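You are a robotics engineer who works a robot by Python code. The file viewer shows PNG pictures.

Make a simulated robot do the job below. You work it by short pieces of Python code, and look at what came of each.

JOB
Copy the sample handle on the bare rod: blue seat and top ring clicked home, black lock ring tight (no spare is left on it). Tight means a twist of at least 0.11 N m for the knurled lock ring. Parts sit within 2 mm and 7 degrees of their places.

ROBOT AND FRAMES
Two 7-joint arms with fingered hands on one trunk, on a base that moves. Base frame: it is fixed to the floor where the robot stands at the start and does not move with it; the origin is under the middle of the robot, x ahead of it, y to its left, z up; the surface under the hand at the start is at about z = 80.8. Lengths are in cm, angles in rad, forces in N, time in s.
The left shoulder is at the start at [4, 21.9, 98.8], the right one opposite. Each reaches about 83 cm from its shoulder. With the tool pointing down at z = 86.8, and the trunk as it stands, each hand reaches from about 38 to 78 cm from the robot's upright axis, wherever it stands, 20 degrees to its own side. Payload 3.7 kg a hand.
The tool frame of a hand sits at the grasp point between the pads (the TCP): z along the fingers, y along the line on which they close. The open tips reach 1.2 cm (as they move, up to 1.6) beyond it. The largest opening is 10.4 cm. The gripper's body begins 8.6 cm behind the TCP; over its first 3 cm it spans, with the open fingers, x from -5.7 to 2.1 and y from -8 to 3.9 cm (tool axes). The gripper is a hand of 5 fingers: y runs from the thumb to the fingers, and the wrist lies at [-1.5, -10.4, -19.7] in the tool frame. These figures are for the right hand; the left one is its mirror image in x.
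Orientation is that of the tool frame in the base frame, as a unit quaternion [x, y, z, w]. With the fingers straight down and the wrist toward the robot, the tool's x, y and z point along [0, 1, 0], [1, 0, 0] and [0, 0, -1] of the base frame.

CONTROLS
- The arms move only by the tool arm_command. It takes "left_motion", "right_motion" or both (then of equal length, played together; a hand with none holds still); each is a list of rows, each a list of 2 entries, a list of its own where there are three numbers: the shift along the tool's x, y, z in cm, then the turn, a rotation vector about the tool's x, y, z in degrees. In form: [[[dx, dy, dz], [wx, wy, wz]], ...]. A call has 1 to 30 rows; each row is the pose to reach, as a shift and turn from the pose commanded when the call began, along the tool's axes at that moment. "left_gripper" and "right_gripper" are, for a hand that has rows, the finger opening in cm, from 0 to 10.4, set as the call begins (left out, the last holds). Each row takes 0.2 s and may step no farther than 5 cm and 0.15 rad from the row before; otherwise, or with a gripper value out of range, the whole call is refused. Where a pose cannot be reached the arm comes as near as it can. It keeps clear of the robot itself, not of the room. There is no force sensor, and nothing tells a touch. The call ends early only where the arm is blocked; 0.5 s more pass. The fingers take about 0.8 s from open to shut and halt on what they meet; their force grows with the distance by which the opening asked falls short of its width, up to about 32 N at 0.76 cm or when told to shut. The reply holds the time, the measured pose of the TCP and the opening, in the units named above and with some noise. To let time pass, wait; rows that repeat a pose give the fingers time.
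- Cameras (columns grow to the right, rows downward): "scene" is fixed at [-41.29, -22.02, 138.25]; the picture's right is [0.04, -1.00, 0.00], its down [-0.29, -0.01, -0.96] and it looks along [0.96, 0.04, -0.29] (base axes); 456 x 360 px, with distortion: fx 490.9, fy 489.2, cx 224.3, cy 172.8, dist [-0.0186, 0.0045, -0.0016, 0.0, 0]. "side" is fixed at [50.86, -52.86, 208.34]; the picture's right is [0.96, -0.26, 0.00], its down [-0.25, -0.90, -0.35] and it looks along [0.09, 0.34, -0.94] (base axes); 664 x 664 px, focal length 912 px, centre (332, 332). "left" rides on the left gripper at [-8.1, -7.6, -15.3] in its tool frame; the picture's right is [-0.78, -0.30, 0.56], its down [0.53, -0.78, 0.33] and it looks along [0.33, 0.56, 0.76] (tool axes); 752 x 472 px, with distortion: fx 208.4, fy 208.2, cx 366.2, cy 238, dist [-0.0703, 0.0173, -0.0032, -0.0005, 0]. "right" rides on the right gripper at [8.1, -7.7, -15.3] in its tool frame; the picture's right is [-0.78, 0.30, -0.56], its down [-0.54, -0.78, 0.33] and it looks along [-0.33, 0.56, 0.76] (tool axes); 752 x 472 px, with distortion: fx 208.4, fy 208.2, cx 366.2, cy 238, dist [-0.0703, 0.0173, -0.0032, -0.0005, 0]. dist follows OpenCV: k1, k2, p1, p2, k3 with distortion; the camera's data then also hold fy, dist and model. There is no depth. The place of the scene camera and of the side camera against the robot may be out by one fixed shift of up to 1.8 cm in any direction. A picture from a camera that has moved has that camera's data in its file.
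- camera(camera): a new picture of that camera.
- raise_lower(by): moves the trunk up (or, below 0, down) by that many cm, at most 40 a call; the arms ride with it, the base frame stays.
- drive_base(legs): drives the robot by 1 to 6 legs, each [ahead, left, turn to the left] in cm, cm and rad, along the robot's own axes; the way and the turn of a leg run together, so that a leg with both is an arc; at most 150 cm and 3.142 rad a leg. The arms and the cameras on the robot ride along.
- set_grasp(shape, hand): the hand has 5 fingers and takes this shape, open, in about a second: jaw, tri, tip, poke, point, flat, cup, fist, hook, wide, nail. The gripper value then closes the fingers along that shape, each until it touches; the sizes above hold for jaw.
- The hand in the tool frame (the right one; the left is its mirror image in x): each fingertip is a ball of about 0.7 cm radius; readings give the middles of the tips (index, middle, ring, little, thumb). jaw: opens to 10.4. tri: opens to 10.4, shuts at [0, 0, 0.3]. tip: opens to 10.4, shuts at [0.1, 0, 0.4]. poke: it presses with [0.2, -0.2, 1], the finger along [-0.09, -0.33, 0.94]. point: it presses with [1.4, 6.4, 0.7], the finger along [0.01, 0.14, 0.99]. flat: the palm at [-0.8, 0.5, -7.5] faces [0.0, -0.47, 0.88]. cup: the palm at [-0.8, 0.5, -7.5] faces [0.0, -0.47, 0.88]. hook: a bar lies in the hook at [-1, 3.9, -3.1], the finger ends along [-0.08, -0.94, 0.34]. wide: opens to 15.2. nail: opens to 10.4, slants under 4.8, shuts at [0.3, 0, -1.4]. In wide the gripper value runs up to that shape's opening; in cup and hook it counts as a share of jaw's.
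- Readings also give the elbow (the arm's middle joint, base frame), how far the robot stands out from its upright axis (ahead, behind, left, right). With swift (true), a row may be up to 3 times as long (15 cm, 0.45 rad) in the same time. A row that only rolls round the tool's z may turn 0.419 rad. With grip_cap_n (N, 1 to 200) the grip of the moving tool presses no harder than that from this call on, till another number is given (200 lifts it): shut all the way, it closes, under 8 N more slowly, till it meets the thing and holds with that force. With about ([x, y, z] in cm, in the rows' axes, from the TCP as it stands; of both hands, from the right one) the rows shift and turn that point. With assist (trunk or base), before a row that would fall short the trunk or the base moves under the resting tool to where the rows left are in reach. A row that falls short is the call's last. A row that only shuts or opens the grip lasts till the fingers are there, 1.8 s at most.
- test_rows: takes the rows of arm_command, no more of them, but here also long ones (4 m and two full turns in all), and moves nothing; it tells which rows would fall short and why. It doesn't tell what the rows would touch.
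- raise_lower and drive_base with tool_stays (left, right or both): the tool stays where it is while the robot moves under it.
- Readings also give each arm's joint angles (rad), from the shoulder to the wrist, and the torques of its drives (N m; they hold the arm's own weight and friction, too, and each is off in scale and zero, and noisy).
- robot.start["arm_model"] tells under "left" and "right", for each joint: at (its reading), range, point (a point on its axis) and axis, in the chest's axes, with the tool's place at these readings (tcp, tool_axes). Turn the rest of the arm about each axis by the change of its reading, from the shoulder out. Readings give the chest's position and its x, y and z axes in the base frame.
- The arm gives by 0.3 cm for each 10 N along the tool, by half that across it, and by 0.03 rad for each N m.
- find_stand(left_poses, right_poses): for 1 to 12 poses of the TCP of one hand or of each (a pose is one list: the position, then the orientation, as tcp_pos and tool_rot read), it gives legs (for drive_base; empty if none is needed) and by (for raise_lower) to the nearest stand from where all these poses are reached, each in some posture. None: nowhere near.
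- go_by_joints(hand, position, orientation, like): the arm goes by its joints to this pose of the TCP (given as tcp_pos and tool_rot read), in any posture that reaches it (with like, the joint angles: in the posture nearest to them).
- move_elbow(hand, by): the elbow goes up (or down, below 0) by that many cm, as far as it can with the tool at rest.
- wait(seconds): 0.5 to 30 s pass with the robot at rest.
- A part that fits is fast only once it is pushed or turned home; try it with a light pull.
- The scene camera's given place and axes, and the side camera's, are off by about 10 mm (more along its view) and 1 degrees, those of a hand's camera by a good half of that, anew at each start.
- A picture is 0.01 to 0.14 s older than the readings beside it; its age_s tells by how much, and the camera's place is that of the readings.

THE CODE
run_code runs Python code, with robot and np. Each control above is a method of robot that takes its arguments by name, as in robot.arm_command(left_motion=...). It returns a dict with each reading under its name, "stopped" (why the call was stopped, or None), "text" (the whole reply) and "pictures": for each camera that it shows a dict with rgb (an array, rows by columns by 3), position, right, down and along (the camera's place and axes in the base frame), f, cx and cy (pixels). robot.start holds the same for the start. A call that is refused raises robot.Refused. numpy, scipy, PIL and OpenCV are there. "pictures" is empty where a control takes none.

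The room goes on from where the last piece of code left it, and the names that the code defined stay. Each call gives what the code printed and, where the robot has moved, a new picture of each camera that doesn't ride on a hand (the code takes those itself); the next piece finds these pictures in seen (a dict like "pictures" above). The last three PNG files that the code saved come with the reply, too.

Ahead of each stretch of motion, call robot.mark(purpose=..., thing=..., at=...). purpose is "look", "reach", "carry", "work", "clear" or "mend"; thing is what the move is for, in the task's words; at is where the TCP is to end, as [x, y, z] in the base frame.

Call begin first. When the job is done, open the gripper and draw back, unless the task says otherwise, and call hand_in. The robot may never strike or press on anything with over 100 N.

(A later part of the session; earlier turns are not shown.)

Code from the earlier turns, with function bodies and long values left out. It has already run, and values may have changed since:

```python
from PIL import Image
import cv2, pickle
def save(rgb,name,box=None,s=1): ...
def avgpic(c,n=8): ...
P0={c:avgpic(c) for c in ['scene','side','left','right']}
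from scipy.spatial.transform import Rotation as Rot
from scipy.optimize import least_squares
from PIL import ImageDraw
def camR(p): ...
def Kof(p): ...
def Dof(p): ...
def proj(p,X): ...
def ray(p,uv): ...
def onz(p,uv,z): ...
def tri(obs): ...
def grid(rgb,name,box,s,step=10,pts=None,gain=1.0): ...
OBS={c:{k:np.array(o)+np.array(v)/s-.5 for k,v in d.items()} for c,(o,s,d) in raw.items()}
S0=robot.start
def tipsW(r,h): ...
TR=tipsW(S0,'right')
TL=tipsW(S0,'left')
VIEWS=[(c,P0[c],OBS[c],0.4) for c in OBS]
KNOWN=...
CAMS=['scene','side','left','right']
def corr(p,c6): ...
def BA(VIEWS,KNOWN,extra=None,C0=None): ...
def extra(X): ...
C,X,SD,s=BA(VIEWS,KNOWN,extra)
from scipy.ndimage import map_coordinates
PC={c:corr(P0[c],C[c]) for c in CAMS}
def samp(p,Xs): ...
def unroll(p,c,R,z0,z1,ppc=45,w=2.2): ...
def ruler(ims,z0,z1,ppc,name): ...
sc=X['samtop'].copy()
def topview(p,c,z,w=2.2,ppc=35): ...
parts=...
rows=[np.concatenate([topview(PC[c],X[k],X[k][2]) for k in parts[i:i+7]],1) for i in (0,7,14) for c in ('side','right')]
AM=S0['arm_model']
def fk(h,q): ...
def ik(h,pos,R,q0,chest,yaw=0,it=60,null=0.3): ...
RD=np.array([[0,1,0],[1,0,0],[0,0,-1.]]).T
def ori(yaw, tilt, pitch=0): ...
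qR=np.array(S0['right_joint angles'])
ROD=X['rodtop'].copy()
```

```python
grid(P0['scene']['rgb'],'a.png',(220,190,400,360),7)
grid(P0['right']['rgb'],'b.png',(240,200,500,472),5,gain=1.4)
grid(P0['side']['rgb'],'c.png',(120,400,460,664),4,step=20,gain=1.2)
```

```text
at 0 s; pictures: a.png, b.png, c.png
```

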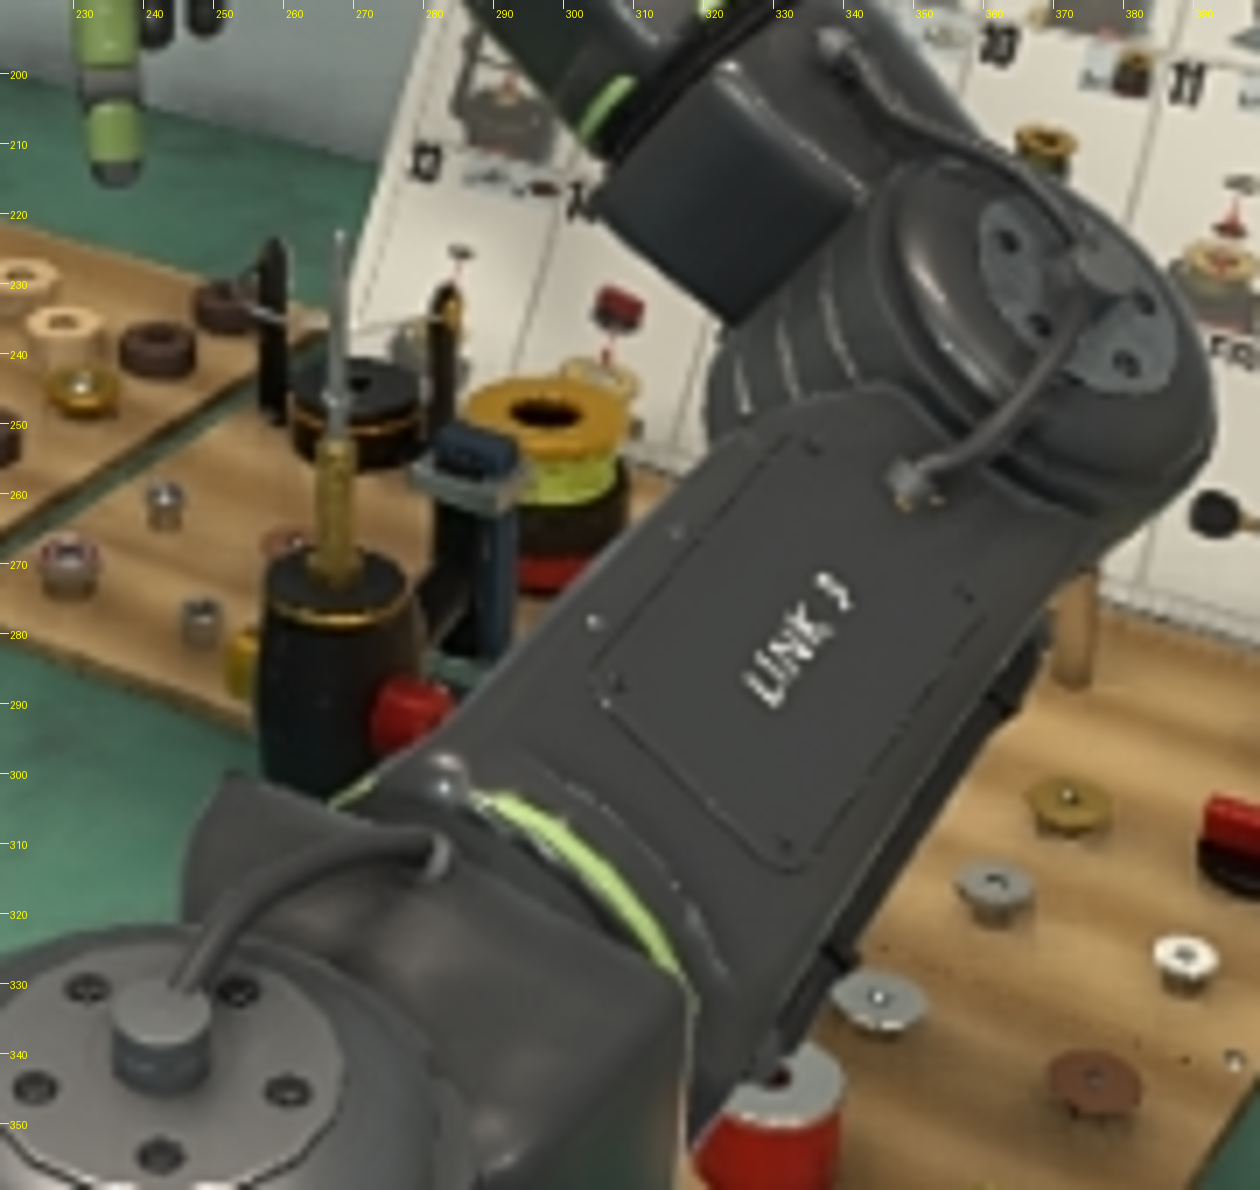

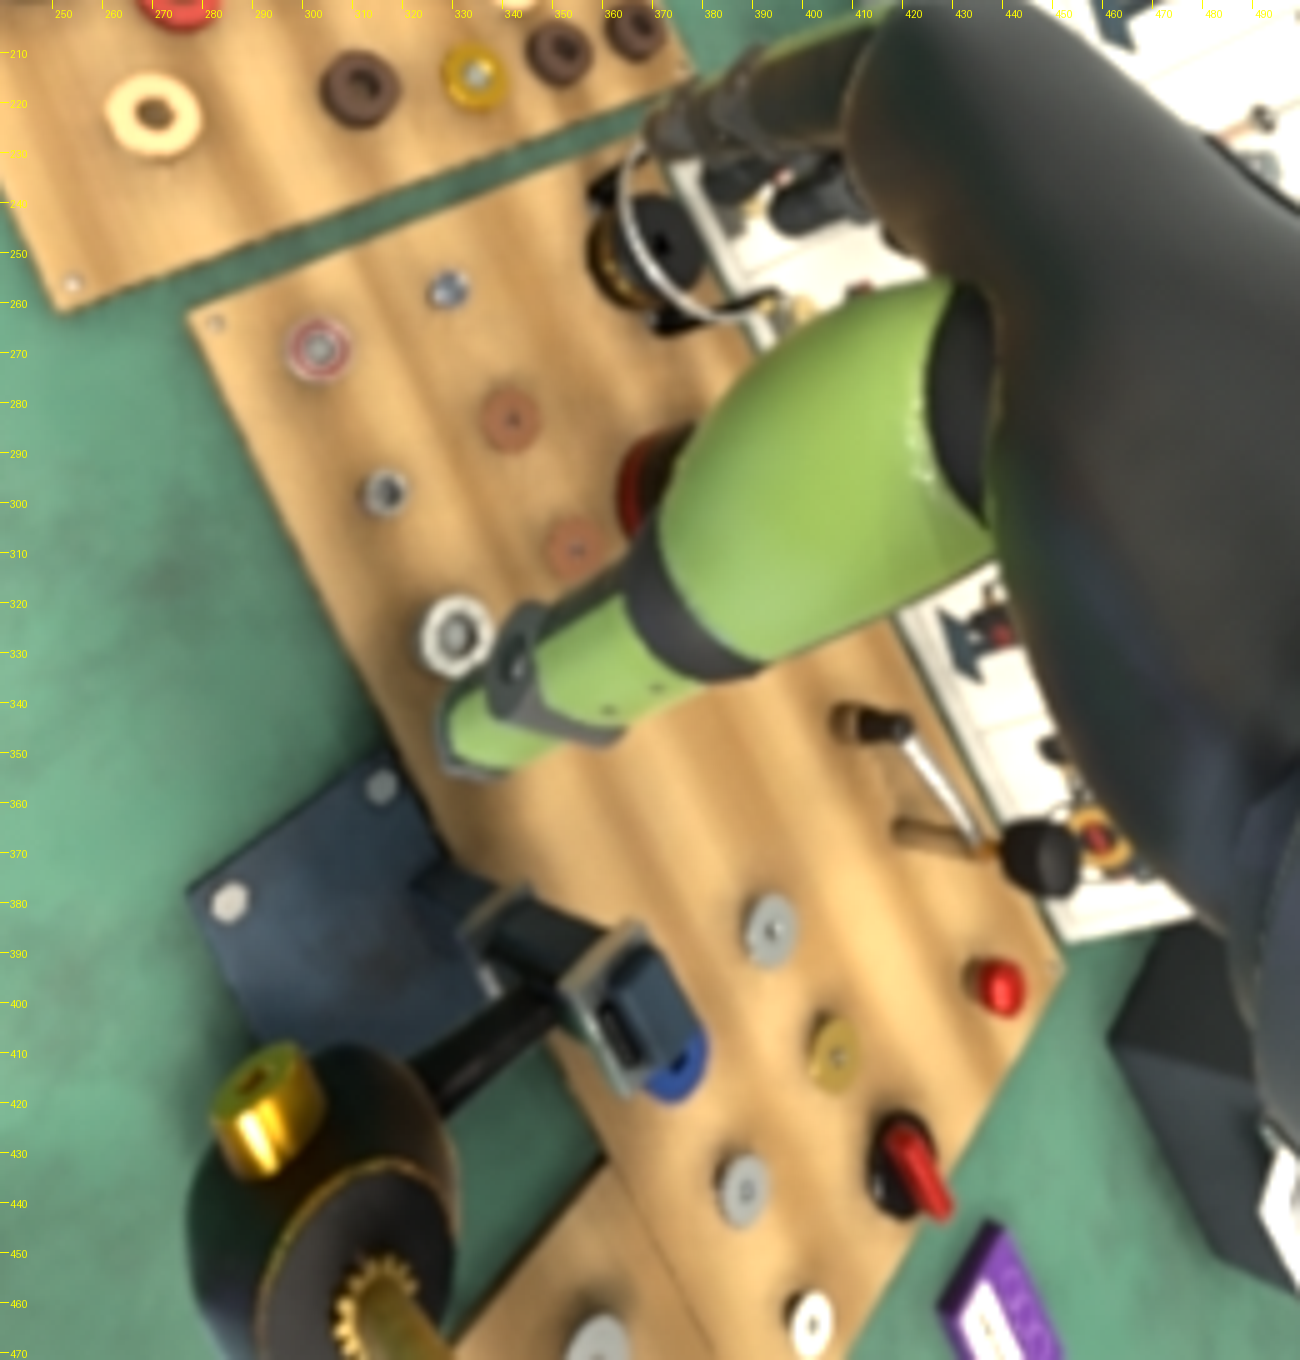

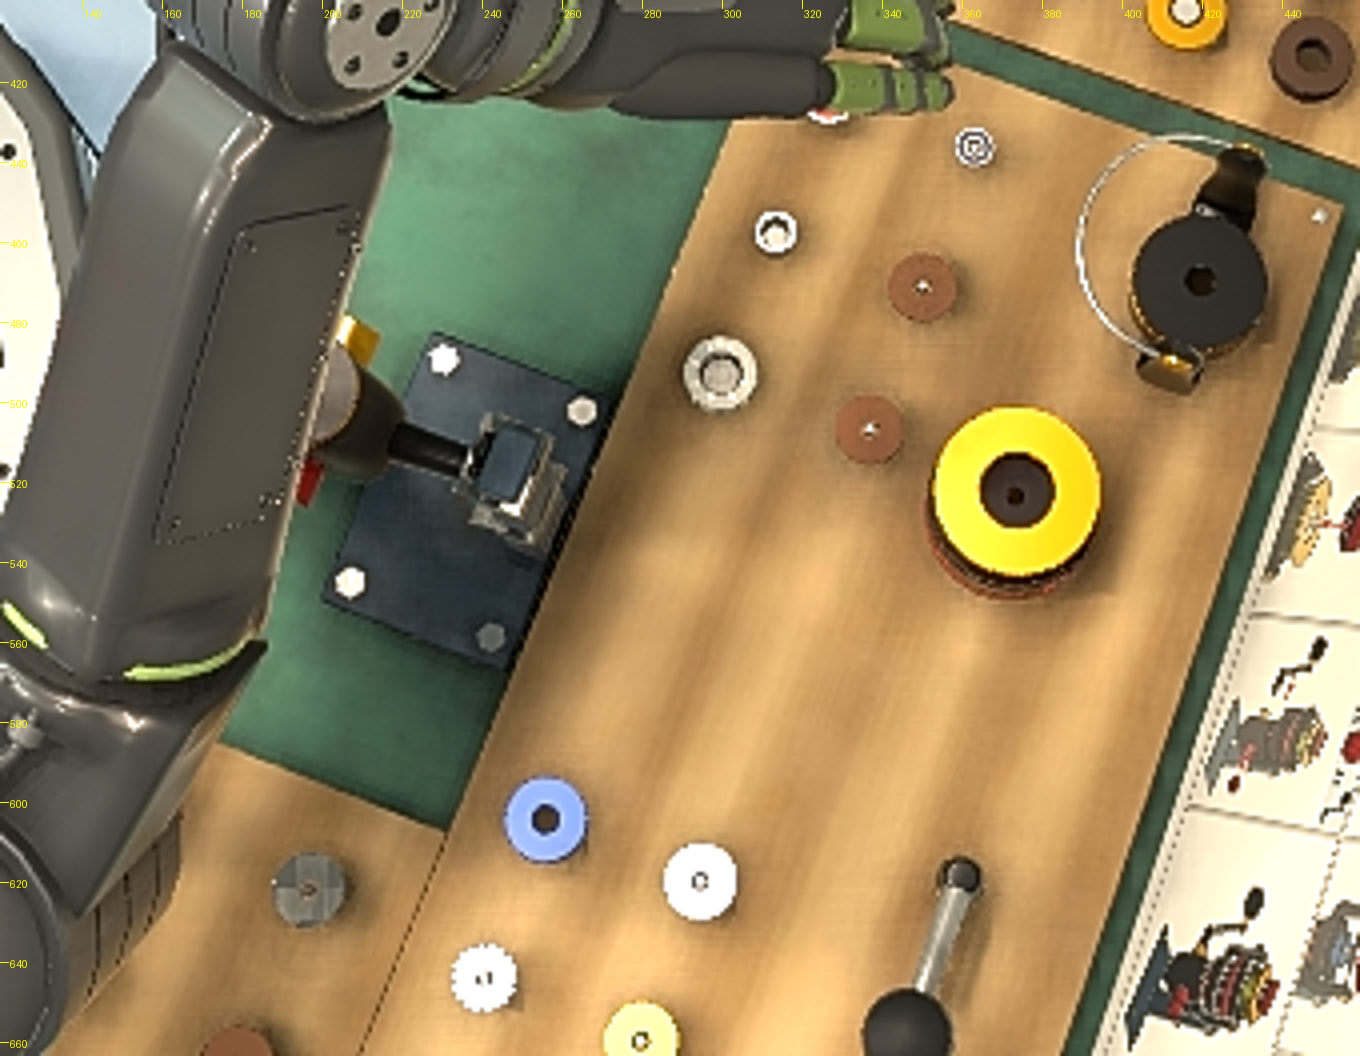

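```python
g,e=tri([(PC['scene'],(267.5,272.5)),(PC['right'],(315,461))]); print('gear',g,e)
def ztop(p,uv,xy):
    d=ray(p,uv)[0]; t=np.dot(xy-p['position'][:2],d[:2])/np.dot(d[:2],d[:2]); return p['position']+t*d
print('spindle top',ztop(PC['scene'],(268,222),g[:2]))
print('post',tri([(PC['scene'],(287,252)),(PC['right'],(369,399)),(PC['side'],(247,515))]))
print('rotor arm',tri([(PC['scene'],(258,224)),(PC['side'],(431,438))]))
print('rotor arm2',tri([(PC['scene'],(283,231)),(PC['side'],(412,492))]))
print('spool',tri([(PC['scene'],(297,248.5)),(PC['side'],(373,522))]))
print('poster TL',tri([(PC['scene'],(297,136)),(PC['side'],(619,451)),(PC['right'],(504,155))]))
print('poster BL',onz(PC['side'],[[460,457]],80))
print('red driver',tri([(PC['left'],(334,190)),(PC['side'],(318,66))]))
print('yellow driver',tri([(PC['left'],(312,203)),(PC['side'],(337,34))]))
SPIN=(np.r_[g[:2],95],ztop(PC['scene'],(268,222),g[:2]))
def segd(a,b,c,d,n=25):
    A=a+(b-a)*np.linspace(0,1,n)[:,None]; B=c+(d-c)*np.linspace(0,1,n)[:,None]
    return np.linalg.norm(A[:,None]-B[None],axis=2).min()
for dx,dy in ((14,0),(16,0),(15,6)):
  for dz in (0,8,15,20):
    ch=np.array([.23+dx,.04+dy,98.68+dz])
    print('dx',dx,dy,'dz',dz)
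    for nm,pos in (('seat',[88.2,-6.4,86]),('corkD',[82.9,-16.5,81.3]),('brown3',[77.2,-21.9,81.3]),('corkE',[64.2,-10.3,81.3]),('rodhi',[56.9,0,111]),('rodlo',[56.9,0,84])):
        o=[]
        for yaw in (-20,0,20):
            q,e,mg,el=ik('right',pos,ori(yaw,25),qR,ch); pts=fk('right',q)[2]+ch
            cl=min(segd(pts[1],pts[3],*SPIN),segd(pts[3],pts[5],*SPIN))
            o.append('%5.2f cl%4.1f ez%4.0f'%(mg,cl,el[2]) if e<.1 else '        -         ')
        print('  %7s'%nm,o)
```

```text
gear [ 40.424 -26.678  92.047] [array([ 0.4, -0.2]), array([-0.8, -0.1])]
spindle top [ 40.431 -26.55  102.148]
post (array([ 46.723, -30.651,  92.888]), [array([-0.4,  0.8]), array([1.8, 0.3]), array([ 0.1, -0.8])])
rotor arm (array([ 72.762, -25.959,  87.674]), [array([0.2, 0.1]), array([-0.1, -0.5])])
rotor arm2 (array([ 68.24 , -32.072,  87.755]), [array([1.3, 0.3]), array([-0.2, -2.4])])
spool (array([ 62.304, -34.584,  86.105]), [array([0.1, 0. ]), array([-0. , -0.3])])
poster TL (array([ 89.505, -36.86 , 106.447]), [array([ 0.3, -0.5]), array([-0.3, -0.1]), array([-0.8,  0.1])])
poster BL [[ 77.32  -28.078  80.   ]]
red driver (array([ 70.45 ,  25.556, 101.979]), [array([-0.6,  0.1]), array([0.1, 0.7])])
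yellow driver (array([74.967, 32.146, 99.548]), [array([-0.,  0.]), array([0., 0.])])
dx 14 0 dz 0
     seat [' 0.60 cl 1.7 ez 102', ' 0.32 cl 3.1 ez 100', '        -         ']
    corkD [' 0.89 cl 7.5 ez  99', ' 0.47 cl 7.1 ez  97', '        -         ']
   brown3 [' 0.82 cl12.7 ez  98', ' 0.53 cl12.5 ez  97', '        -         ']
    corkE [' 0.40 cl 6.5 ez  99', ' 0.49 cl 8.3 ez  96', ' 0.63 cl11.0 ez  96']
    rodhi [' 0.48 cl14.1 ez 120', ' 0.60 cl12.4 ez 117', ' 0.65 cl10.5 ez 114']
    rodlo [' 0.29 cl 5.7 ez 108', ' 0.30 cl 5.0 ez 101', ' 0.41 cl 6.3 ez  98']
dx 14 0 dz 8
     seat [' 0.60 cl 4.3 ez 106', ' 0.30 cl 4.0 ez 104', '        -         ']
    corkD [' 0.77 cl 7.5 ez 103', ' 0.43 cl 6.9 ez 102', '        -         ']
   brown3 [' 0.68 cl12.7 ez 102', ' 0.51 cl12.5 ez 102', '        -         ']
    corkE [' 0.34 cl 6.3 ez 101', ' 0.53 cl 7.9 ez  99', ' 0.63 cl10.9 ez 101']
    rodhi [' 0.55 cl18.0 ez 125', ' 0.57 cl16.2 ez 121', ' 0.66 cl14.4 ez 117']
    rodlo [' 0.30 cl 7.7 ez 110', ' 0.32 cl 4.8 ez 102', ' 0.42 cl 6.0 ez 101']
dx 14 0 dz 15
     seat [' 0.56 cl 8.5 ez 109', ' 0.12 cl 8.8 ez 108', '        -         ']
    corkD [' 0.69 cl 9.1 ez 107', ' 0.33 cl 7.8 ez 105', '        -         ']
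   brown3 [' 0.55 cl13.6 ez 106', ' 0.45 cl13.4 ez 106', '        -         ']
    corkE [' 0.15 cl 5.7 ez 104', ' 0.39 cl 7.2 ez 101', ' 0.64 cl10.8 ez 106']
    rodhi [' 0.41 cl22.0 ez 130', ' 0.42 cl20.1 ez 125', ' 0.52 cl18.4 ez 121']
    rodlo [' 0.22 cl 8.6 ez 111', ' 0.20 cl 3.8 ez 103', ' 0.49 cl 5.1 ez 102']
dx 14 0 dz 20
     seat [' 0.49 cl11.6 ez 111', '        -         ', '        -         ']
    corkD [' 0.65 cl10.6 ez 109', ' 0.17 cl 8.4 ez 107', '        -         ']
   brown3 [' 0.47 cl13.3 ez 108', ' 0.36 cl14.4 ez 109', '        -         ']
    corkE ['        -         ', ' 0.30 cl 6.4 ez 103', ' 0.65 cl10.8 ez 110']
    rodhi [' 0.34 cl25.1 ez 132', ' 0.35 cl23.0 ez 127', ' 0.46 cl21.4 ez 123']
    rodlo [' 0.09 cl 9.1 ez 112', ' 0.06 cl 2.6 ez 103', ' 0.39 cl 4.2 ez 104']
dx 16 0 dz 0
     seat [' 0.68 cl 0.3 ez 102', ' 0.50 cl 0.7 ez 100', '        -         ']
    corkD [' 0.84 cl 7.5 ez  99', ' 0.56 cl 7.4 ez  97', '        -         ']
   brown3 [' 0.79 cl12.1 ez  98', ' 0.59 cl12.1 ez  97', '        -         ']
    corkE [' 0.33 cl 7.2 ez  99', ' 0.41 cl 8.9 ez  96', ' 0.57 cl11.6 ez  96']
    rodhi [' 0.46 cl13.1 ez 121', ' 0.58 cl11.4 ez 117', ' 0.64 cl 9.6 ez 114']
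    rodlo [' 0.22 cl 5.0 ez 109', ' 0.23 cl 6.1 ez 102', ' 0.33 cl 7.3 ez  98']
dx 16 0 dz 8
     seat [' 0.68 cl 4.3 ez 106', ' 0.50 cl 3.0 ez 104', '        -         ']
    corkD [' 0.70 cl 7.7 ez 103', ' 0.54 cl 7.4 ez 102', '        -         ']
   brown3 [' 0.63 cl12.2 ez 102', ' 0.59 cl12.2 ez 102', '        -         ']
    corkE [' 0.31 cl 7.0 ez 101', ' 0.45 cl 8.4 ez  99', ' 0.60 cl11.5 ez 101']
    rodhi [' 0.50 cl17.0 ez 126', ' 0.51 cl15.4 ez 122', ' 0.59 cl13.7 ez 118']
    rodlo [' 0.24 cl 7.5 ez 110', ' 0.25 cl 6.0 ez 102', ' 0.35 cl 6.8 ez 100']
dx 16 0 dz 15
     seat [' 0.64 cl 8.8 ez 110', ' 0.42 cl 7.5 ez 108', '        -         ']
    corkD [' 0.59 cl 9.5 ez 107', ' 0.47 cl 9.0 ez 106', '        -         ']
   brown3 [' 0.49 cl13.3 ez 105', ' 0.56 cl13.6 ez 107', '        -         ']
    corkE [' 0.11 cl 6.4 ez 103', ' 0.35 cl 7.6 ez 101', ' 0.69 cl11.3 ez 106']
    rodhi [' 0.35 cl21.2 ez 130', ' 0.36 cl19.5 ez 125', ' 0.45 cl17.8 ez 121']
    rodlo [' 0.21 cl10.0 ez 111', ' 0.16 cl 4.8 ez 102', ' 0.42 cl 5.7 ez 101']
dx 16 0 dz 20
     seat [' 0.59 cl11.8 ez 112', ' 0.27 cl10.6 ez 110', '        -         ']
    corkD [' 0.53 cl11.2 ez 109', ' 0.36 cl10.4 ez 108', '        -         ']
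   brown3 [' 0.40 cl14.0 ez 107', ' 0.50 cl15.2 ez 110', '        -         ']
    corkE ['        -         ', ' 0.25 cl 6.7 ez 102', ' 0.72 cl11.3 ez 109']
    rodhi [' 0.28 cl24.5 ez 133', ' 0.29 cl22.5 ez 127', ' 0.38 cl20.9 ez 123']
    rodlo [' 0.08 cl10.4 ez 113', '        -         ', ' 0.34 cl 4.6 ez 103']
dx 15 6 dz 0
     seat [' 0.78 cl 3.6 ez 102', ' 0.32 cl 4.9 ez 100', '        -         ']
    corkD [' 0.93 cl 5.0 ez  98', ' 0.33 cl 4.1 ez  96', '        -         ']
   brown3 [' 0.90 cl10.6 ez  97', ' 0.35 cl 9.9 ez  96', '        -         ']
    corkE [' 0.34 cl 4.4 ez  97', ' 0.46 cl 6.3 ez  96', ' 0.45 cl 8.8 ez  94']
    rodhi [' 0.45 cl13.2 ez 118', ' 0.56 cl11.1 ez 115', ' 0.60 cl 8.9 ez 112']
    rodlo [' 0.15 cl 3.8 ez 105', ' 0.20 cl 3.0 ez  99', ' 0.33 cl 4.3 ez  97']
dx 15 6 dz 8
     seat [' 0.78 cl 5.2 ez 106', ' 0.29 cl 5.2 ez 104', '        -         ']
    corkD [' 0.83 cl 5.0 ez 103', ' 0.28 cl 3.9 ez 101', '        -         ']
   brown3 [' 0.78 cl10.6 ez 102', ' 0.30 cl 9.9 ez 101', '        -         ']
    corkE [' 0.35 cl 3.9 ez  99', ' 0.49 cl 6.0 ez 100', ' 0.41 cl 8.7 ez 101']
    rodhi [' 0.43 cl17.2 ez 123', ' 0.47 cl15.1 ez 119', ' 0.59 cl12.9 ez 115']
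    rodlo [' 0.17 cl 4.7 ez 106', ' 0.21 cl 2.4 ez 100', ' 0.34 cl 3.8 ez 100']
dx 15 6 dz 15
     seat [' 0.74 cl 9.2 ez 109', ' 0.18 cl 8.7 ez 107', '        -         ']
    corkD [' 0.76 cl 7.2 ez 107', ' 0.16 cl 4.8 ez 104', '        -         ']
   brown3 [' 0.67 cl11.2 ez 106', ' 0.21 cl10.3 ez 105', '        -         ']
    corkE [' 0.16 cl 3.1 ez 102', ' 0.50 cl 5.4 ez 103', ' 0.38 cl 8.6 ez 106']
    rodhi [' 0.28 cl21.2 ez 127', ' 0.33 cl18.9 ez 122', ' 0.45 cl17.0 ez 119']
    rodlo [' 0.11 cl 4.8 ez 107', ' 0.22 cl 0.9 ez 100', ' 0.41 cl 3.1 ez 103']
dx 15 6 dz 20
     seat [' 0.69 cl12.2 ez 112', '        -         ', '        -         ']
    corkD [' 0.74 cl 9.2 ez 109', '        -         ', '        -         ']
   brown3 [' 0.61 cl11.1 ez 109', ' 0.09 cl10.8 ez 107', '        -         ']
    corkE [' 0.05 cl 2.1 ez 103', ' 0.41 cl 4.8 ez 104', ' 0.34 cl 9.0 ez 110']
    rodhi [' 0.21 cl24.2 ez 130', ' 0.25 cl21.6 ez 124', ' 0.38 cl19.9 ez 121']
    rodlo ['        -         ', ' 0.09 cl 1.1 ez 101', ' 0.48 cl 2.7 ez 105']
at 0 s; pictures: none, as the robot has not moved
```

```python
robot.mark(purpose='reach',thing='black butt ring',at=[70.0,0.1,81.6])
r=robot.set_grasp(shape='tip',hand='right')
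print(r['text'])
p=avgpic('right',3); save(p['rgb'],'a.png',(250,150,600,420),4)
p=avgpic('scene',3); grid(p['rgb'],'b.png',(170,90,290,230),7,gain=1.3)
p=avgpic('side',3); grid(p['rgb'],'c.png',(140,280,380,450),5,gain=1.3)
```

```text
clock: 0.9
left_tcp_pos: [53.03, 23.08, 105.92]
left_tool_rot: [0.707, 0.707, -0.001, 0.0]
left_gripper_width: 10.33
left_shape: jaw
left_fingertips: [[-0.61, 5.83, 0.3], [1.09, 5.88, 0.37], [2.79, 6.04, 0.06], [4.26, 5.71, -1.98], [0.0, -5.92, 0.23]]
left_joint angles: [1.73, 0.648, -0.843, 1.517, 1.136, -1.936, 0.648]
left_joint torques: [14.85, -0.56, 5.14, 0.26, -0.56, 0.7, 0.0]
left_elbow: [29.45, 39.9, 104.42]
right_tcp_pos: [55.74, -20.71, 100.3]
right_tool_rot: [0.707, 0.707, -0.001, 0.0]
right_gripper_width: 10.31
right_shape: tip
right_fingertips: [[0.03, 5.8, 0.34], [-0.87, -0.31, -4.3], [-2.39, -0.66, -5.19], [-3.75, -0.79, -5.52], [-0.03, -5.89, 0.21]]
right_joint angles: [1.66, 0.656, -0.972, 1.553, -2.016, 1.777, -2.424]
right_joint torques: [15.24, -1.64, 5.17, 0.8, -0.46, -0.66, -0.04]
right_elbow: [30.06, -39.93, 102.35]
trunk travel left (down, up): [-22.5, 24.6]
robot x, y, heading: [0.01, 0.27, 0.002]
stands out: [62.5, 42.7, 47.8, 47.9]
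chest position: [0.23, 0.04, 98.68]
chest axes: [[1.0, 0.0, -0.002], [0.0, 1.0, -0.0001], [0.002, 0.0001, 1.0]]
at 1 s; pictures: scene, side, a.png, b.png, c.png
```

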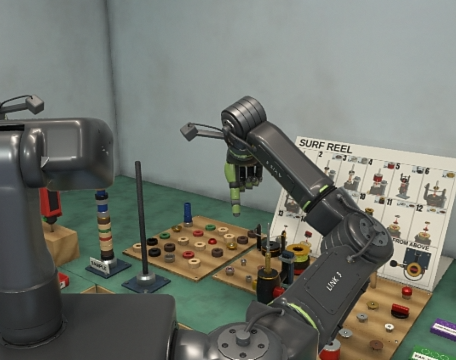

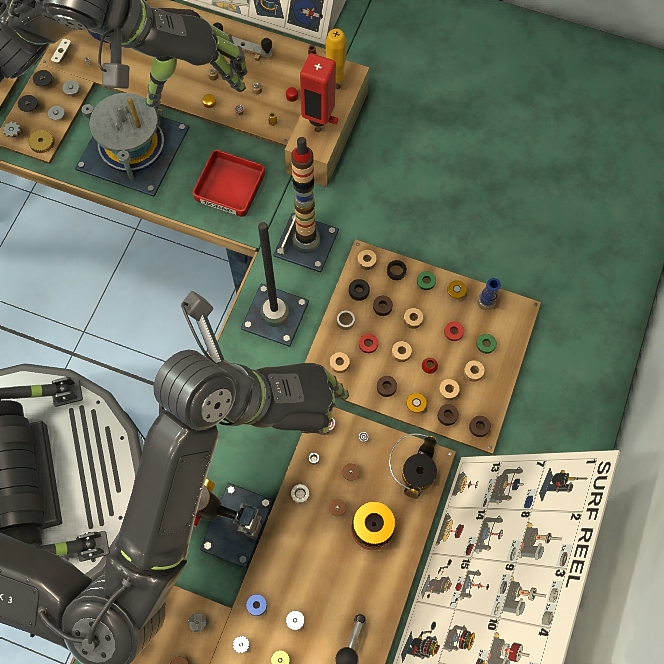

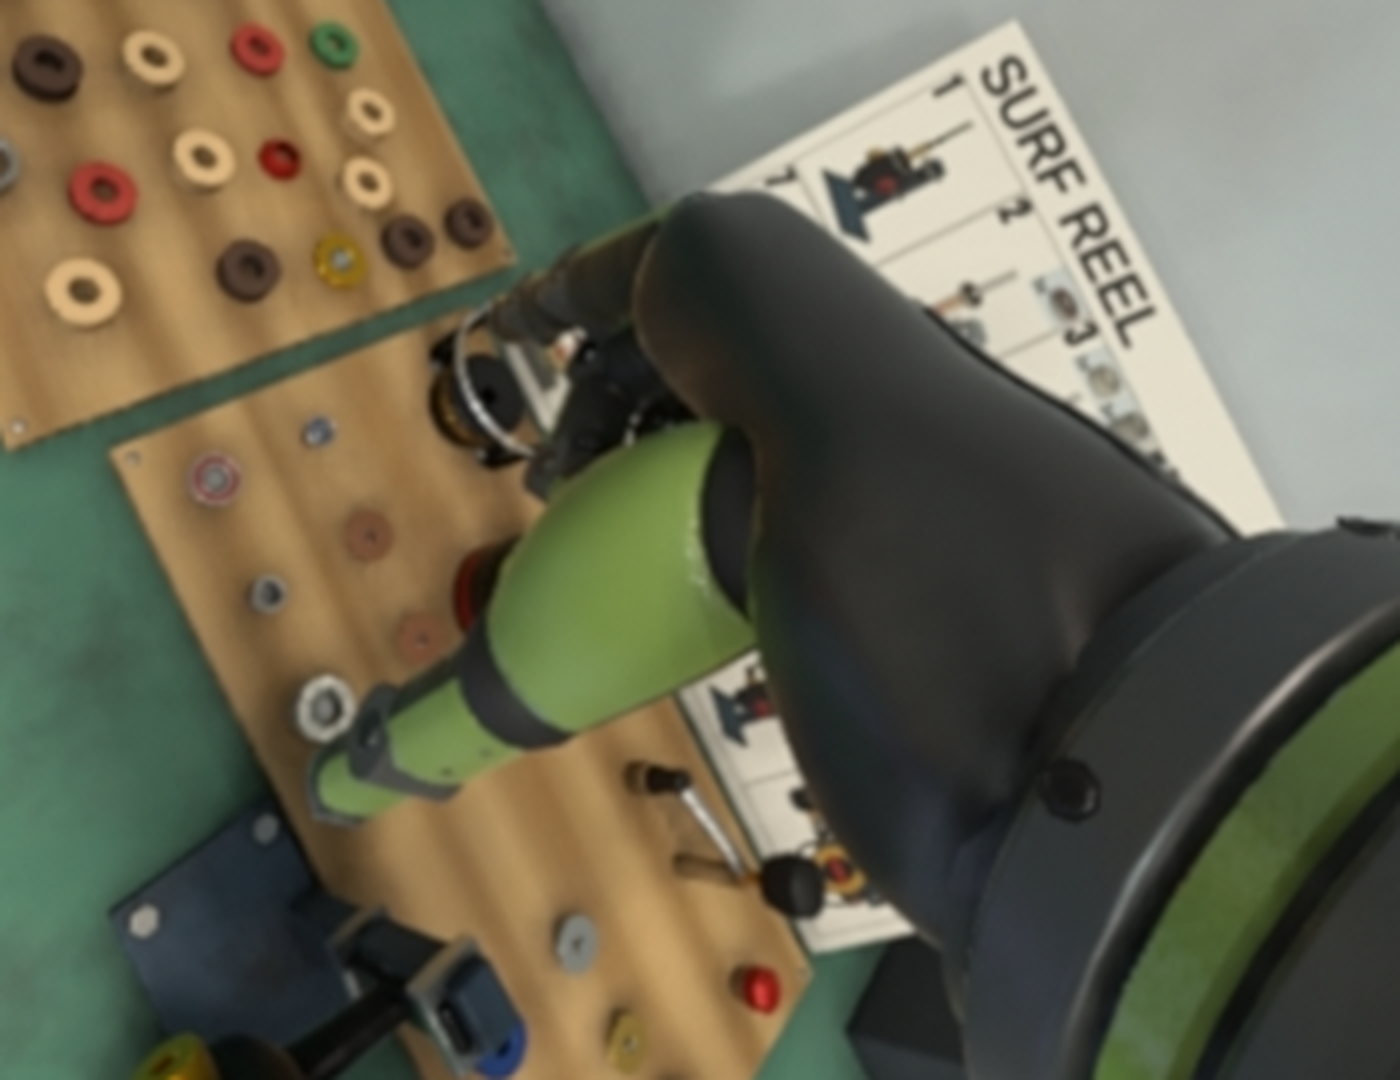

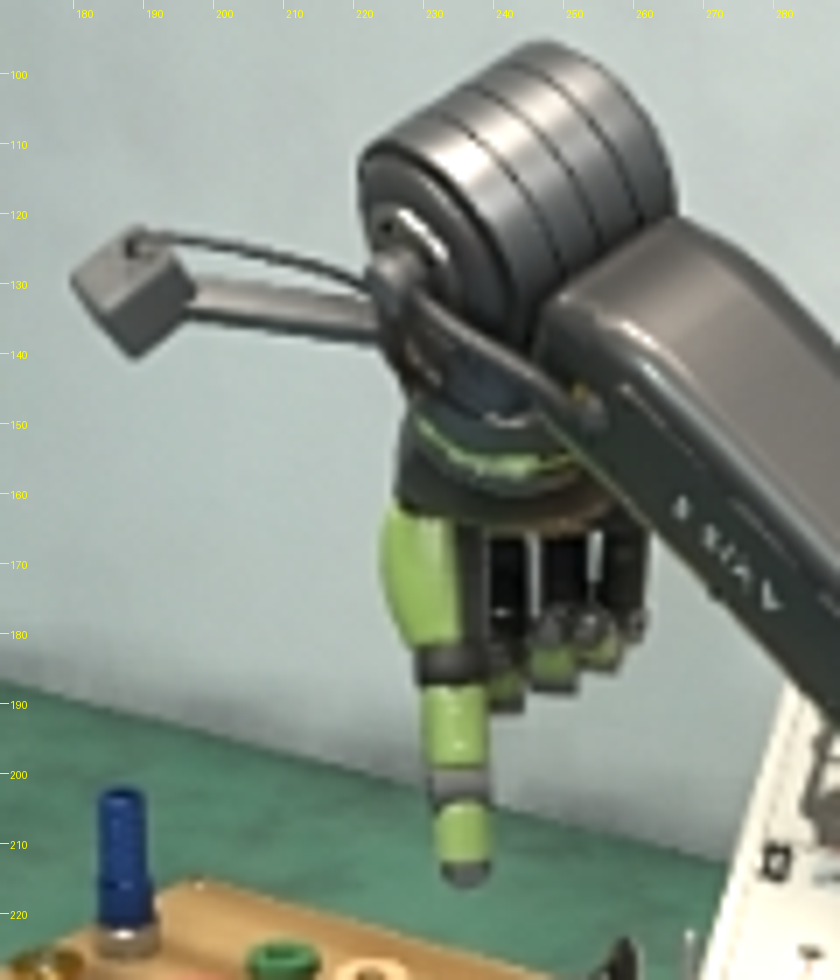

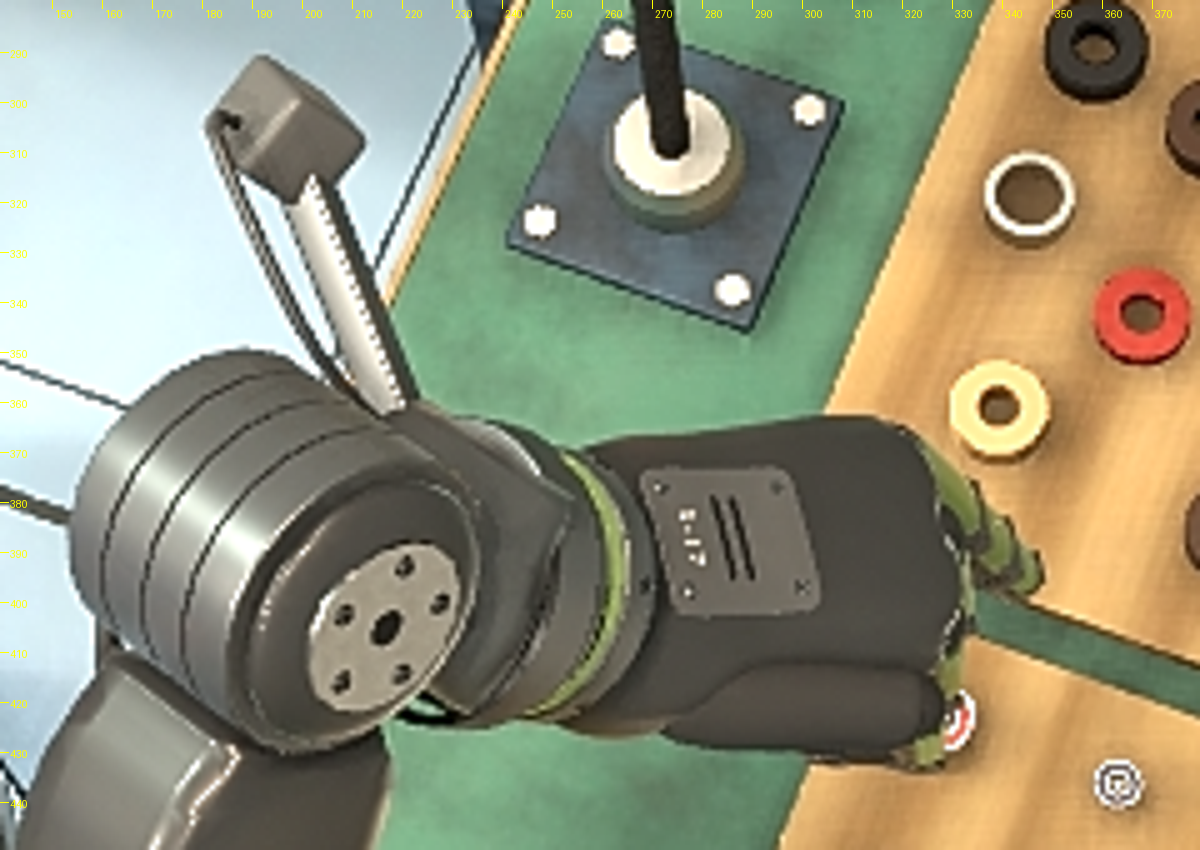

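```python
SAM=X['samtop'].copy()
def cap(a,b,r,n=None):
    a=np.array(a,float); b=np.array(b,float); n=n or int(np.linalg.norm(b-a)/1.0)+2
    return np.c_[a+(b-a)*np.linspace(0,1,n)[:,None],np.full(n,r)]
def obstacles():
    O={'spindle':np.r_[cap([40.4,-26.6,92],[40.4,-26.6,102.1],.5),cap([40.4,-26.6,84],[40.4,-26.6,90],3.5)],
    'post':cap([46.7,-30.6,81],[46.7,-30.6,91.5],2.2),
    'rotor':np.r_[cap([72.8,-26,81],[72.8,-26,87.3],.9),cap([68.2,-32,81],[68.2,-32,87.3],.9),cap([70.6,-29,81],[70.6,-29,82],2.6),cap([72.8,-26,87],[68.5,-24.5,87],.4),cap([68.5,-24.5,87],[65.6,-28,87],.4),cap([68.2,-32,87],[65.6,-28,87],.4)],
    'spool':cap([62.3,-34.6,81],[62.3,-34.6,84],3.6),
    'poster':np.concatenate([cap(np.array([77.3,-28.1,80])+t*np.array([-.58,-.815,0]),np.array([89.5,-36.9,106.5])+t*np.array([-.58,-.815,0]),.5) for t in range(0,30,3)]),
    'sample':np.r_[cap([SAM[0],SAM[1],81],[SAM[0],SAM[1],104.5],1.55),cap([SAM[0],SAM[1],104],[SAM[0],SAM[1],108.2],.6)],
    'rod':cap([ROD[0],ROD[1],81],[ROD[0],ROD[1],ROD[2]-.4],.56),
    'driver':np.r_[cap([70.4,25.6,85],[70.4,25.6,100],2.8),cap([75,32,85],[75,32,99],1.3)]}
    return O
OB=obstacles()
def handpts(w=4.0):
    a=w/2+.7
    return np.r_[cap([0,a,.35],[.9,a+.6,-3],.8),cap([.9,a+.6,-3],[1.3,2.8,-7],1.0),
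      cap([0,-a,.3],[0,-a-1,-4],.85),cap([0,-a-1,-4.5],[.5,-3.5,-8],1.7),
      cap([-.9,2.5,-2.2],[-.9,-.2,-3.2],.85),cap([-2.6,2.3,-2.9],[-2.5,-.5,-3.9],.85),cap([-4.2,1.8,-3.7],[-3.9,-.6,-4.4],.85),
      cap([.4,2,-8.3],[-4.1,1.2,-7.8],1.7),cap([.2,-1,-10.2],[-3.8,-1.5,-10.2],1.9),cap([-.5,-3.5,-11.5],[-3,-3.5,-11.5],2.5),
      cap([-1.5,-5.5,-13.3],[-1.5,-8,-16.6],3.5),
      cap([8.1,-7.7,-15.3],[8.6,-8.5,-16.3],1.9),cap([8.1,-8,-16],[0,-7.5,-15.5],.9)]
def armpts(h,q,ch,yaw=0):
    pts=fk(h,q)[2]@Rot.from_euler('z',yaw).as_matrix().T+ch
    return np.r_[cap(pts[1],pts[3],5.5),cap(pts[3],pts[3],7,1),cap(pts[3],pts[5],5),cap(pts[5],pts[5],5.5,1)]
def clr(A,B): return (np.linalg.norm(A[:,None,:3]-B[None,:,:3],axis=2)-A[:,None,3]-B[None,:,3]).min()
def handW(pos,R,w=4.0):
    H=handpts(w); return np.c_[H[:,:3]@R.T+pos,H[:,3]]
def swivel(h,pos,R,q0,ch,yaw=0,n=14,st=.12):
    q,e,mg,el=ik(h,pos,R,q0,ch,yaw)
    if e>.1: return []
    out=[(q,mg,el)]
    for sg in (1,-1):
        qq=q.copy(); prev=None
        for i in range(n):
            p,Rr,pts,axs=fk(h,qq); J=np.r_[np.cross(axs,p-pts).T/30,axs.T]; v=np.linalg.svd(J)[2][-1]
            if prev is None:
                up=(fk(h,qq+.01*v)[2][3][2]-pts[3][2]); v=v*np.sign(up)*sg
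            elif v@prev<0: v=-v
            prev=v
            qq,e,mg,el=ik(h,pos,R,qq+st*v,ch,yaw,it=4,null=0)
            if e>.1: break
            out.append((qq,mg,el))
    return sorted(out,key=lambda t:t[2][2])
for dx,dy,dz in ((14,0,10),(14,0,16),(14,0,22),(18,0,16),(18,-5,16)):
    ch=np.array([.23+dx,.04+dy,98.68+dz]); print(dx,dy,dz)
    for nm,pos,yaw in (('seat',[88.2,-6.4,86],0),('gold1',[84.3,-3.7,81.5],0),('corkA',[72.5,4.6,81.3],0),('corkE',[64.2,-10.3,81.3],0),('rodhi',[56.9,0,111],0),('rodlo',[56.9,0,84],0),('rodlo',[56.9,0,84],-20),('rod90',[56.9,0,90],0)):
        sw=swivel('right',pos,ori(yaw,27),qR,ch)
        print('  %6s %3d'%(nm,yaw),' '.join('%3.0f:%4.1f/%.2f'%(el[2],clr(armpts('right',q,ch),OB['spindle']),mg) for q,mg,el in sw[::3]))
```

```text
14 0 10
    seat   0 101: 0.1/0.07 101:-0.8/0.13 102:-1.5/0.19 103:-1.7/0.23 104:-1.5/0.25 105:-1.0/0.25 106:-0.2/0.23 108: 0.6/0.19 109: 1.5/0.13 109: 2.3/0.05
   gold1   0  93:-2.2/0.26  95:-2.8/0.38  97:-4.4/0.47  99:-5.4/0.55 101:-4.8/0.61 104:-2.8/0.64 106:-1.0/0.63 109: 0.6/0.44 110: 1.9/0.26 111: 2.9/0.11
   corkA   0  86:-5.4/0.08  89:-8.1/0.21  92:-5.8/0.33  96:-4.1/0.43 100:-3.8/0.52 105:-1.8/0.59 109: 1.0/0.59 113: 3.8/0.37 116: 6.2/0.17
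   corkE   0  82:-7.9/0.28  85:-5.0/0.37  89:-2.2/0.44  93: 0.2/0.48  97: 1.9/0.51 100: 2.5/0.51 104: 2.9/0.50 108: 3.2/0.47 111: 3.5/0.41 115: 3.9/0.23
   rodhi   0 106:-1.0/0.07 110: 2.6/0.25 115: 6.2/0.43 119: 9.3/0.51 123:11.9/0.51 127:14.0/0.51 131:15.7/0.46 134:16.9/0.30 137:17.5/0.16
   rodlo   0  81:-3.2/0.04  84:-6.7/0.14  88:-5.8/0.22  93:-3.0/0.27  98:-1.8/0.31 103:-0.9/0.33 108: 0.3/0.33 112: 2.2/0.32 117: 4.4/0.27 121: 6.4/0.16
   rodlo -20  92:-4.2/0.06  97:-1.8/0.16 102:-0.6/0.24 107: 1.0/0.30 113: 3.8/0.30 118: 6.9/0.30 123: 9.8/0.19 126:12.1/0.05
   rod90   0  85:-7.9/0.18  89:-5.4/0.29  93:-2.3/0.29  98:-1.3/0.29 103:-0.1/0.29 108: 2.0/0.29 114: 4.3/0.29 119: 6.5/0.29 123: 8.5/0.29 127:10.1/0.16
14 0 16
    seat   0 
   gold1   0  98:-0.0/0.17  99:-1.7/0.27 101:-2.8/0.36 102:-2.5/0.44 104:-1.1/0.49 107: 0.5/0.52 108: 2.1/0.50 110: 3.5/0.43 111: 4.6/0.28 112: 5.5/0.13
   corkA   0  91:-5.6/0.07  93:-7.1/0.18  96:-5.2/0.28 100:-4.3/0.37 104:-1.5/0.44 108: 1.6/0.48 112: 4.6/0.50 115: 7.2/0.31 118: 9.3/0.14
   corkE   0  86:-6.6/0.20  88:-5.5/0.28  91:-2.6/0.34  95:-0.1/0.38  99: 1.0/0.39 102: 1.9/0.38 106: 2.5/0.36 109: 3.0/0.31 112: 3.6/0.23 115: 4.3/0.12
   rodhi   0 106: 0.1/0.08 110: 4.2/0.25 115: 8.2/0.39 120:11.7/0.39 124:14.5/0.39 129:16.7/0.39 133:18.4/0.39 137:19.6/0.39 141:20.1/0.22
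   rodlo   0  88:-3.8/0.03  92:-4.2/0.09  96:-4.6/0.12 100:-2.9/0.15 104:-1.5/0.16 109: 0.5/0.15 114: 2.8/0.13 118: 5.1/0.08
   rodlo -20 102:-2.2/0.04 107: 0.2/0.11 112: 3.4/0.16 117: 6.7/0.21 122: 9.7/0.18 126:12.2/0.03
   rod90   0  87:-3.0/0.04  90:-3.9/0.14  94:-4.6/0.22  99:-3.0/0.27 104:-0.8/0.31 109: 1.9/0.33 114: 4.4/0.33 118: 6.7/0.32 123: 8.8/0.27 127:10.4/0.16
14 0 22
    seat   0 
   gold1   0 106: 2.2/0.05 106: 2.1/0.10 107: 2.4/0.14 108: 2.9/0.16 109: 3.6/0.15 110: 4.4/0.12 111: 5.2/0.06
   corkA   0  96:-2.6/0.06  98:-5.7/0.15 101:-5.7/0.24 104:-2.9/0.31 108: 0.6/0.36 111: 4.1/0.38 114: 7.3/0.36 117:10.1/0.27 119:12.0/0.11
   corkE   0  90:-3.2/0.15  92:-4.8/0.22  94:-3.6/0.27  97:-1.7/0.30 101:-0.2/0.30 104: 0.9/0.28 107: 1.8/0.24 110: 2.6/0.18 113: 3.4/0.09
   rodhi   0 104:-2.5/0.06 108: 2.3/0.21 113: 7.6/0.32 118:12.3/0.32 123:15.8/0.32 128:18.6/0.32 133:20.8/0.32 138:22.4/0.32 142:23.3/0.31 146:23.5/0.14
   rodlo   0 
   rodlo -20 
   rod90   0  94:-1.5/0.03  98:-4.2/0.09 102:-3.6/0.12 106:-0.5/0.15 110: 2.3/0.16 115: 4.9/0.15 120: 7.3/0.13 124: 9.3/0.08
18 0 16
    seat   0  99:-1.6/0.21 100:-2.6/0.32 102:-2.1/0.41 104:-0.5/0.49 107: 1.3/0.54 109: 3.1/0.57 112: 4.7/0.56 114: 6.0/0.46 115: 7.0/0.28 116: 7.7/0.14
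   gold1   0  94:-2.6/0.27  96:-4.6/0.42  99:-4.6/0.57 102:-2.2/0.71 105: 0.2/0.76 108: 2.4/0.75 111: 4.4/0.53 114: 6.2/0.28 116: 7.4/0.10
   corkA   0  89:-8.1/0.04  92:-6.3/0.14  96:-4.4/0.22 100:-3.0/0.29 104:-0.1/0.33 108: 2.7/0.35 113: 5.3/0.35 116: 7.6/0.30 119: 9.5/0.13
   corkE   0  84:-6.3/0.15  86:-6.6/0.23  89:-3.3/0.28  93:-0.4/0.30  97: 1.6/0.30 100: 2.5/0.29 104: 3.3/0.26 107: 3.9/0.22 110: 4.4/0.16 113: 5.0/0.07
   rodhi   0 108: 2.6/0.07 113: 6.0/0.26 118: 9.1/0.27 122:11.8/0.27 127:13.8/0.27 131:15.4/0.27 136:16.4/0.27 140:16.8/0.27 143:16.8/0.15
   rodlo   0  94:-3.6/0.04  98:-1.6/0.06 102:-0.1/0.07 107: 1.5/0.07 111: 3.5/0.06 116: 5.6/0.03
   rodlo -20 105: 1.0/0.04 110: 3.7/0.11 115: 6.8/0.16 120: 9.8/0.21 125:12.4/0.09
   rod90   0  88:-6.1/0.03  91:-4.2/0.12  96:-2.0/0.18 100:-0.4/0.19 105: 1.7/0.19 110: 4.0/0.19 115: 6.3/0.19 120: 8.4/0.19 125:10.1/0.19 129:11.4/0.11
18 -5 16
    seat   0  99:-3.5/0.23 101:-2.8/0.39 102:-1.2/0.49 104: 0.6/0.57 107: 2.2/0.60 109: 3.7/0.60 112: 5.1/0.58 114: 6.1/0.42 115: 6.8/0.24 116: 7.4/0.09
   gold1   0  95:-5.0/0.18  97:-4.8/0.34  99:-2.8/0.49 102:-0.7/0.61 105: 1.3/0.63 108: 3.1/0.62 111: 4.7/0.51 114: 6.1/0.26 115: 7.1/0.06
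   corkA   0  91:-6.9/0.03  95:-3.2/0.13  98:-2.0/0.22 103: 0.1/0.30 107: 2.5/0.36 111: 4.9/0.39 115: 7.0/0.35 118: 8.7/0.16
   corkE   0  84:-8.0/0.03  86:-5.3/0.11  89:-2.1/0.16  92: 0.7/0.19  96: 2.9/0.21 100: 4.2/0.21 104: 4.9/0.19 108: 5.5/0.16 111: 6.0/0.10
   rodhi   0 109: 3.8/0.07 114: 7.3/0.25 119:10.3/0.35 124:12.8/0.35 129:14.6/0.35 134:15.7/0.35 138:16.3/0.35 142:16.3/0.29 144:16.3/0.13
   rodlo   0  98: 0.2/0.04 103: 1.7/0.08 108: 3.3/0.10 113: 5.2/0.11 118: 7.1/0.11 123: 8.8/0.07
   rodlo -20 103: 1.3/0.06 108: 3.7/0.16 114: 6.4/0.25 119: 9.2/0.31 124:11.6/0.17 128:13.5/0.06
   rod90   0  92:-2.2/0.05  96:-0.0/0.13 101: 1.6/0.20 106: 3.7/0.25 112: 5.9/0.28 118: 8.0/0.28 123: 9.8/0.28 128:11.2/0.24 131:12.0/0.12
at 1 s; pictures: none, as the robot has not moved
```

```python
import time
t0=time.time()
ALLOB=np.concatenate(list(OB.values()))
ARMOB=np.concatenate([OB[k] for k in ('spindle','post','rod','sample')])[::2]
ch=np.array([16,0,98.68+14])
for nm,pos,yaw in (('seat',[88.2,-6.4,86],0),('corkE',[64.2,-10.3,81.3],0),('rodhi',[56.9,0,111],0),('rodlo',[56.9,0,84],0)):
    for q,mg,el in swivel('right',pos,ori(yaw,27),qR,ch)[-14::4]: print(nm,q,el,round(mg,2),round(clr(armpts('right',q,ch),ARMOB),1))
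used=['black','brown1','corkE','corkC','red2','corkB','green1','corkA','brown2','gold2','seat','silver','lock','gold1','corkF','red1','corkD','brown3','cone']
for k in used:
    pos=np.r_[X[k][:2],81.4 if k!='seat' else 86]; o=[]
    for yaw in (-30,-15,0,15,30,45):
        R=ori(yaw,27); hc=clr(handW(pos,R),ALLOB)
        sw=swivel('right',pos,R,qR,ch,n=10,st=.16)
        best=max([(min(clr(armpts('right',q,ch),ARMOB),25*mg),el[2]) for q,mg,el in sw],default=(-9,0))
        o.append('%4.1f|%4.1f@%3.0f'%(hc,*best))
    print('%7s'%k,'  '.join(o))
print(time.time()-t0)
```

```text
seat [ 1.395  0.227 -1.554  0.659 -1.535  0.651 -2.612] [ 50.682 -27.122 107.358] 0.39 1.9
seat [ 1.493  0.214 -1.873  0.659 -1.21   0.548 -2.649] [ 51.064 -26.779 109.786] 0.35 3.7
seat [ 1.574  0.176 -2.157  0.659 -0.857  0.467 -2.748] [ 51.322 -25.837 111.799] 0.25 5.1
seat [ 1.633  0.126 -2.401  0.659 -0.485  0.415 -2.901] [ 51.463 -24.573 113.301] 0.1 6.3
corkE [ 0.967  0.882 -1.326  1.976 -2.482  0.858 -1.726] [ 37.933 -45.166 100.891] 0.38 1.6
corkE [ 1.231  0.895 -1.654  1.976 -2.516  0.75  -1.527] [ 39.918 -45.426 105.499] 0.35 3.3
corkE [ 1.481  0.856 -1.968  1.976 -2.587  0.651 -1.299] [ 41.825 -44.664 110.018] 0.28 4.0
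corkE [ 1.69   0.77  -2.246  1.976 -2.711  0.565 -1.021] [ 43.632 -42.876 114.399] 0.15 4.8
rodhi [ 2.065  0.643 -1.548  2.143 -1.735  1.205 -1.353] [ 43.151 -39.351 125.427] 0.37 14.2
rodhi [ 2.335  0.615 -1.848  2.143 -1.639  0.97  -1.322] [ 39.634 -38.661 131.085] 0.37 16.5
rodhi [ 2.588  0.52  -2.133  2.143 -1.525  0.72  -1.318] [ 35.581 -36.214 136.34 ] 0.37 17.8
rodhi [ 2.795  0.366 -2.377  2.143 -1.352  0.462 -1.379] [ 31.315 -31.991 140.603] 0.17 18.1
rodlo [ 1.174  0.65  -1.596  2.196 -2.686  1.169 -1.265] [ 44.206 -39.512 102.515] 0.18 -0.7
rodlo [ 1.445  0.611 -1.891  2.196 -2.688  1.064 -1.027] [ 46.577 -38.566 108.777] 0.17 1.9
rodlo [ 1.691  0.508 -2.163  2.196 -2.724  0.958 -0.76 ] [ 48.237 -35.905 115.124] 0.14 4.8
rodlo [ 1.894  0.35  -2.394  2.196 -2.801  0.861 -0.453] [ 48.943 -31.521 121.017] 0.06 7.6
  black -0.2|-2.4@101   2.9| 1.0@105   2.2| 4.4@110   2.7| 7.3@116   4.3| 5.3@112   6.4|-9.0@  0
 brown1  4.1| 1.0@106   5.3| 4.8@110   5.5| 7.4@115   6.7| 7.1@114   8.6| 1.8@105   9.2|-9.0@  0
  corkE  3.3| 4.5@117   5.3| 3.1@112   5.5| 4.7@113   5.0| 6.6@115   4.4| 5.2@106   4.1|-9.0@  0
  corkC  5.0| 7.9@115   4.3| 7.9@115   3.8| 8.3@115   3.7| 8.1@113   3.5|-9.0@  0   3.7|-9.0@  0
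   red2  3.8| 6.1@113   4.7| 5.8@111   6.0| 7.7@114   5.4| 8.5@113   5.0| 2.3@102   5.2|-9.0@  0
  corkB  8.9| 5.3@113   9.3| 7.3@115   8.4| 7.1@114   7.7| 6.3@114   7.1|-9.0@  0   7.7|-9.0@  0
 green1  7.7| 4.2@115   8.4| 6.8@114   9.9| 6.1@114  11.9| 4.2@111  12.1|-9.0@  0  13.1|-9.0@  0
  corkA -1.8|-4.3@117  -0.0|-2.3@103   2.1| 1.5@108   4.2| 5.3@114   5.7| 4.0@110   7.0|-9.0@  0
 brown2  0.3| 5.4@113  -0.3| 6.1@112  -0.3| 7.3@114  -0.1| 8.7@113   0.3|-9.0@  0   0.4|-9.0@  0
  gold2 -2.0| 7.0@113  -2.1| 7.8@114  -0.9| 8.7@113  -0.6| 3.0@102   0.1|-9.0@  0  -0.2|-9.0@  0
   seat 15.0| 7.1@115  14.5| 6.5@114  13.9| 5.2@112  12.9|-9.0@  0  11.9|-9.0@  0  12.2|-9.0@  0
 silver  0.3| 2.7@108  -0.1| 5.3@111   1.5| 6.5@113   3.7| 8.2@114   5.8| 7.2@112   7.7|-9.0@  0
   lock  2.9|-0.4@118   3.8| 2.5@108   5.6| 6.3@115   7.7| 6.5@114   9.8|-9.0@  0  11.4|-9.0@  0
  gold1 12.5| 6.5@114  13.1| 6.2@113  11.7| 5.6@113  11.1|-9.0@  0  11.8|-9.0@  0  13.0|-9.0@  0
  corkF -0.7| 8.1@113  -0.3| 8.6@113   0.3| 8.3@114   1.4|-9.0@  0   1.8|-9.0@  0   1.1|-9.0@  0
   red1  8.0| 6.4@114   7.2| 6.3@115   6.4| 6.3@114   6.1|-0.6@102   7.0|-9.0@  0   6.9|-9.0@  0
  corkD  2.7| 7.1@114   2.7| 6.9@113   2.9| 6.1@112   3.1|-9.0@  0   1.7|-9.0@  0   0.6|-9.0@  0
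 brown3 -0.6| 9.1@114  -0.3| 9.7@113  -1.0| 9.5@113  -0.9|-9.0@  0  -0.6|-9.0@  0  -0.9|-9.0@  0
   cone  2.8| 7.9@114   2.1| 8.0@113   1.7| 8.1@113   1.9| 4.2@104   2.3|-9.0@  0   3.7|-9.0@  0
8.15282917022705
at 1 s; pictures: none, as the robot has not moved
```

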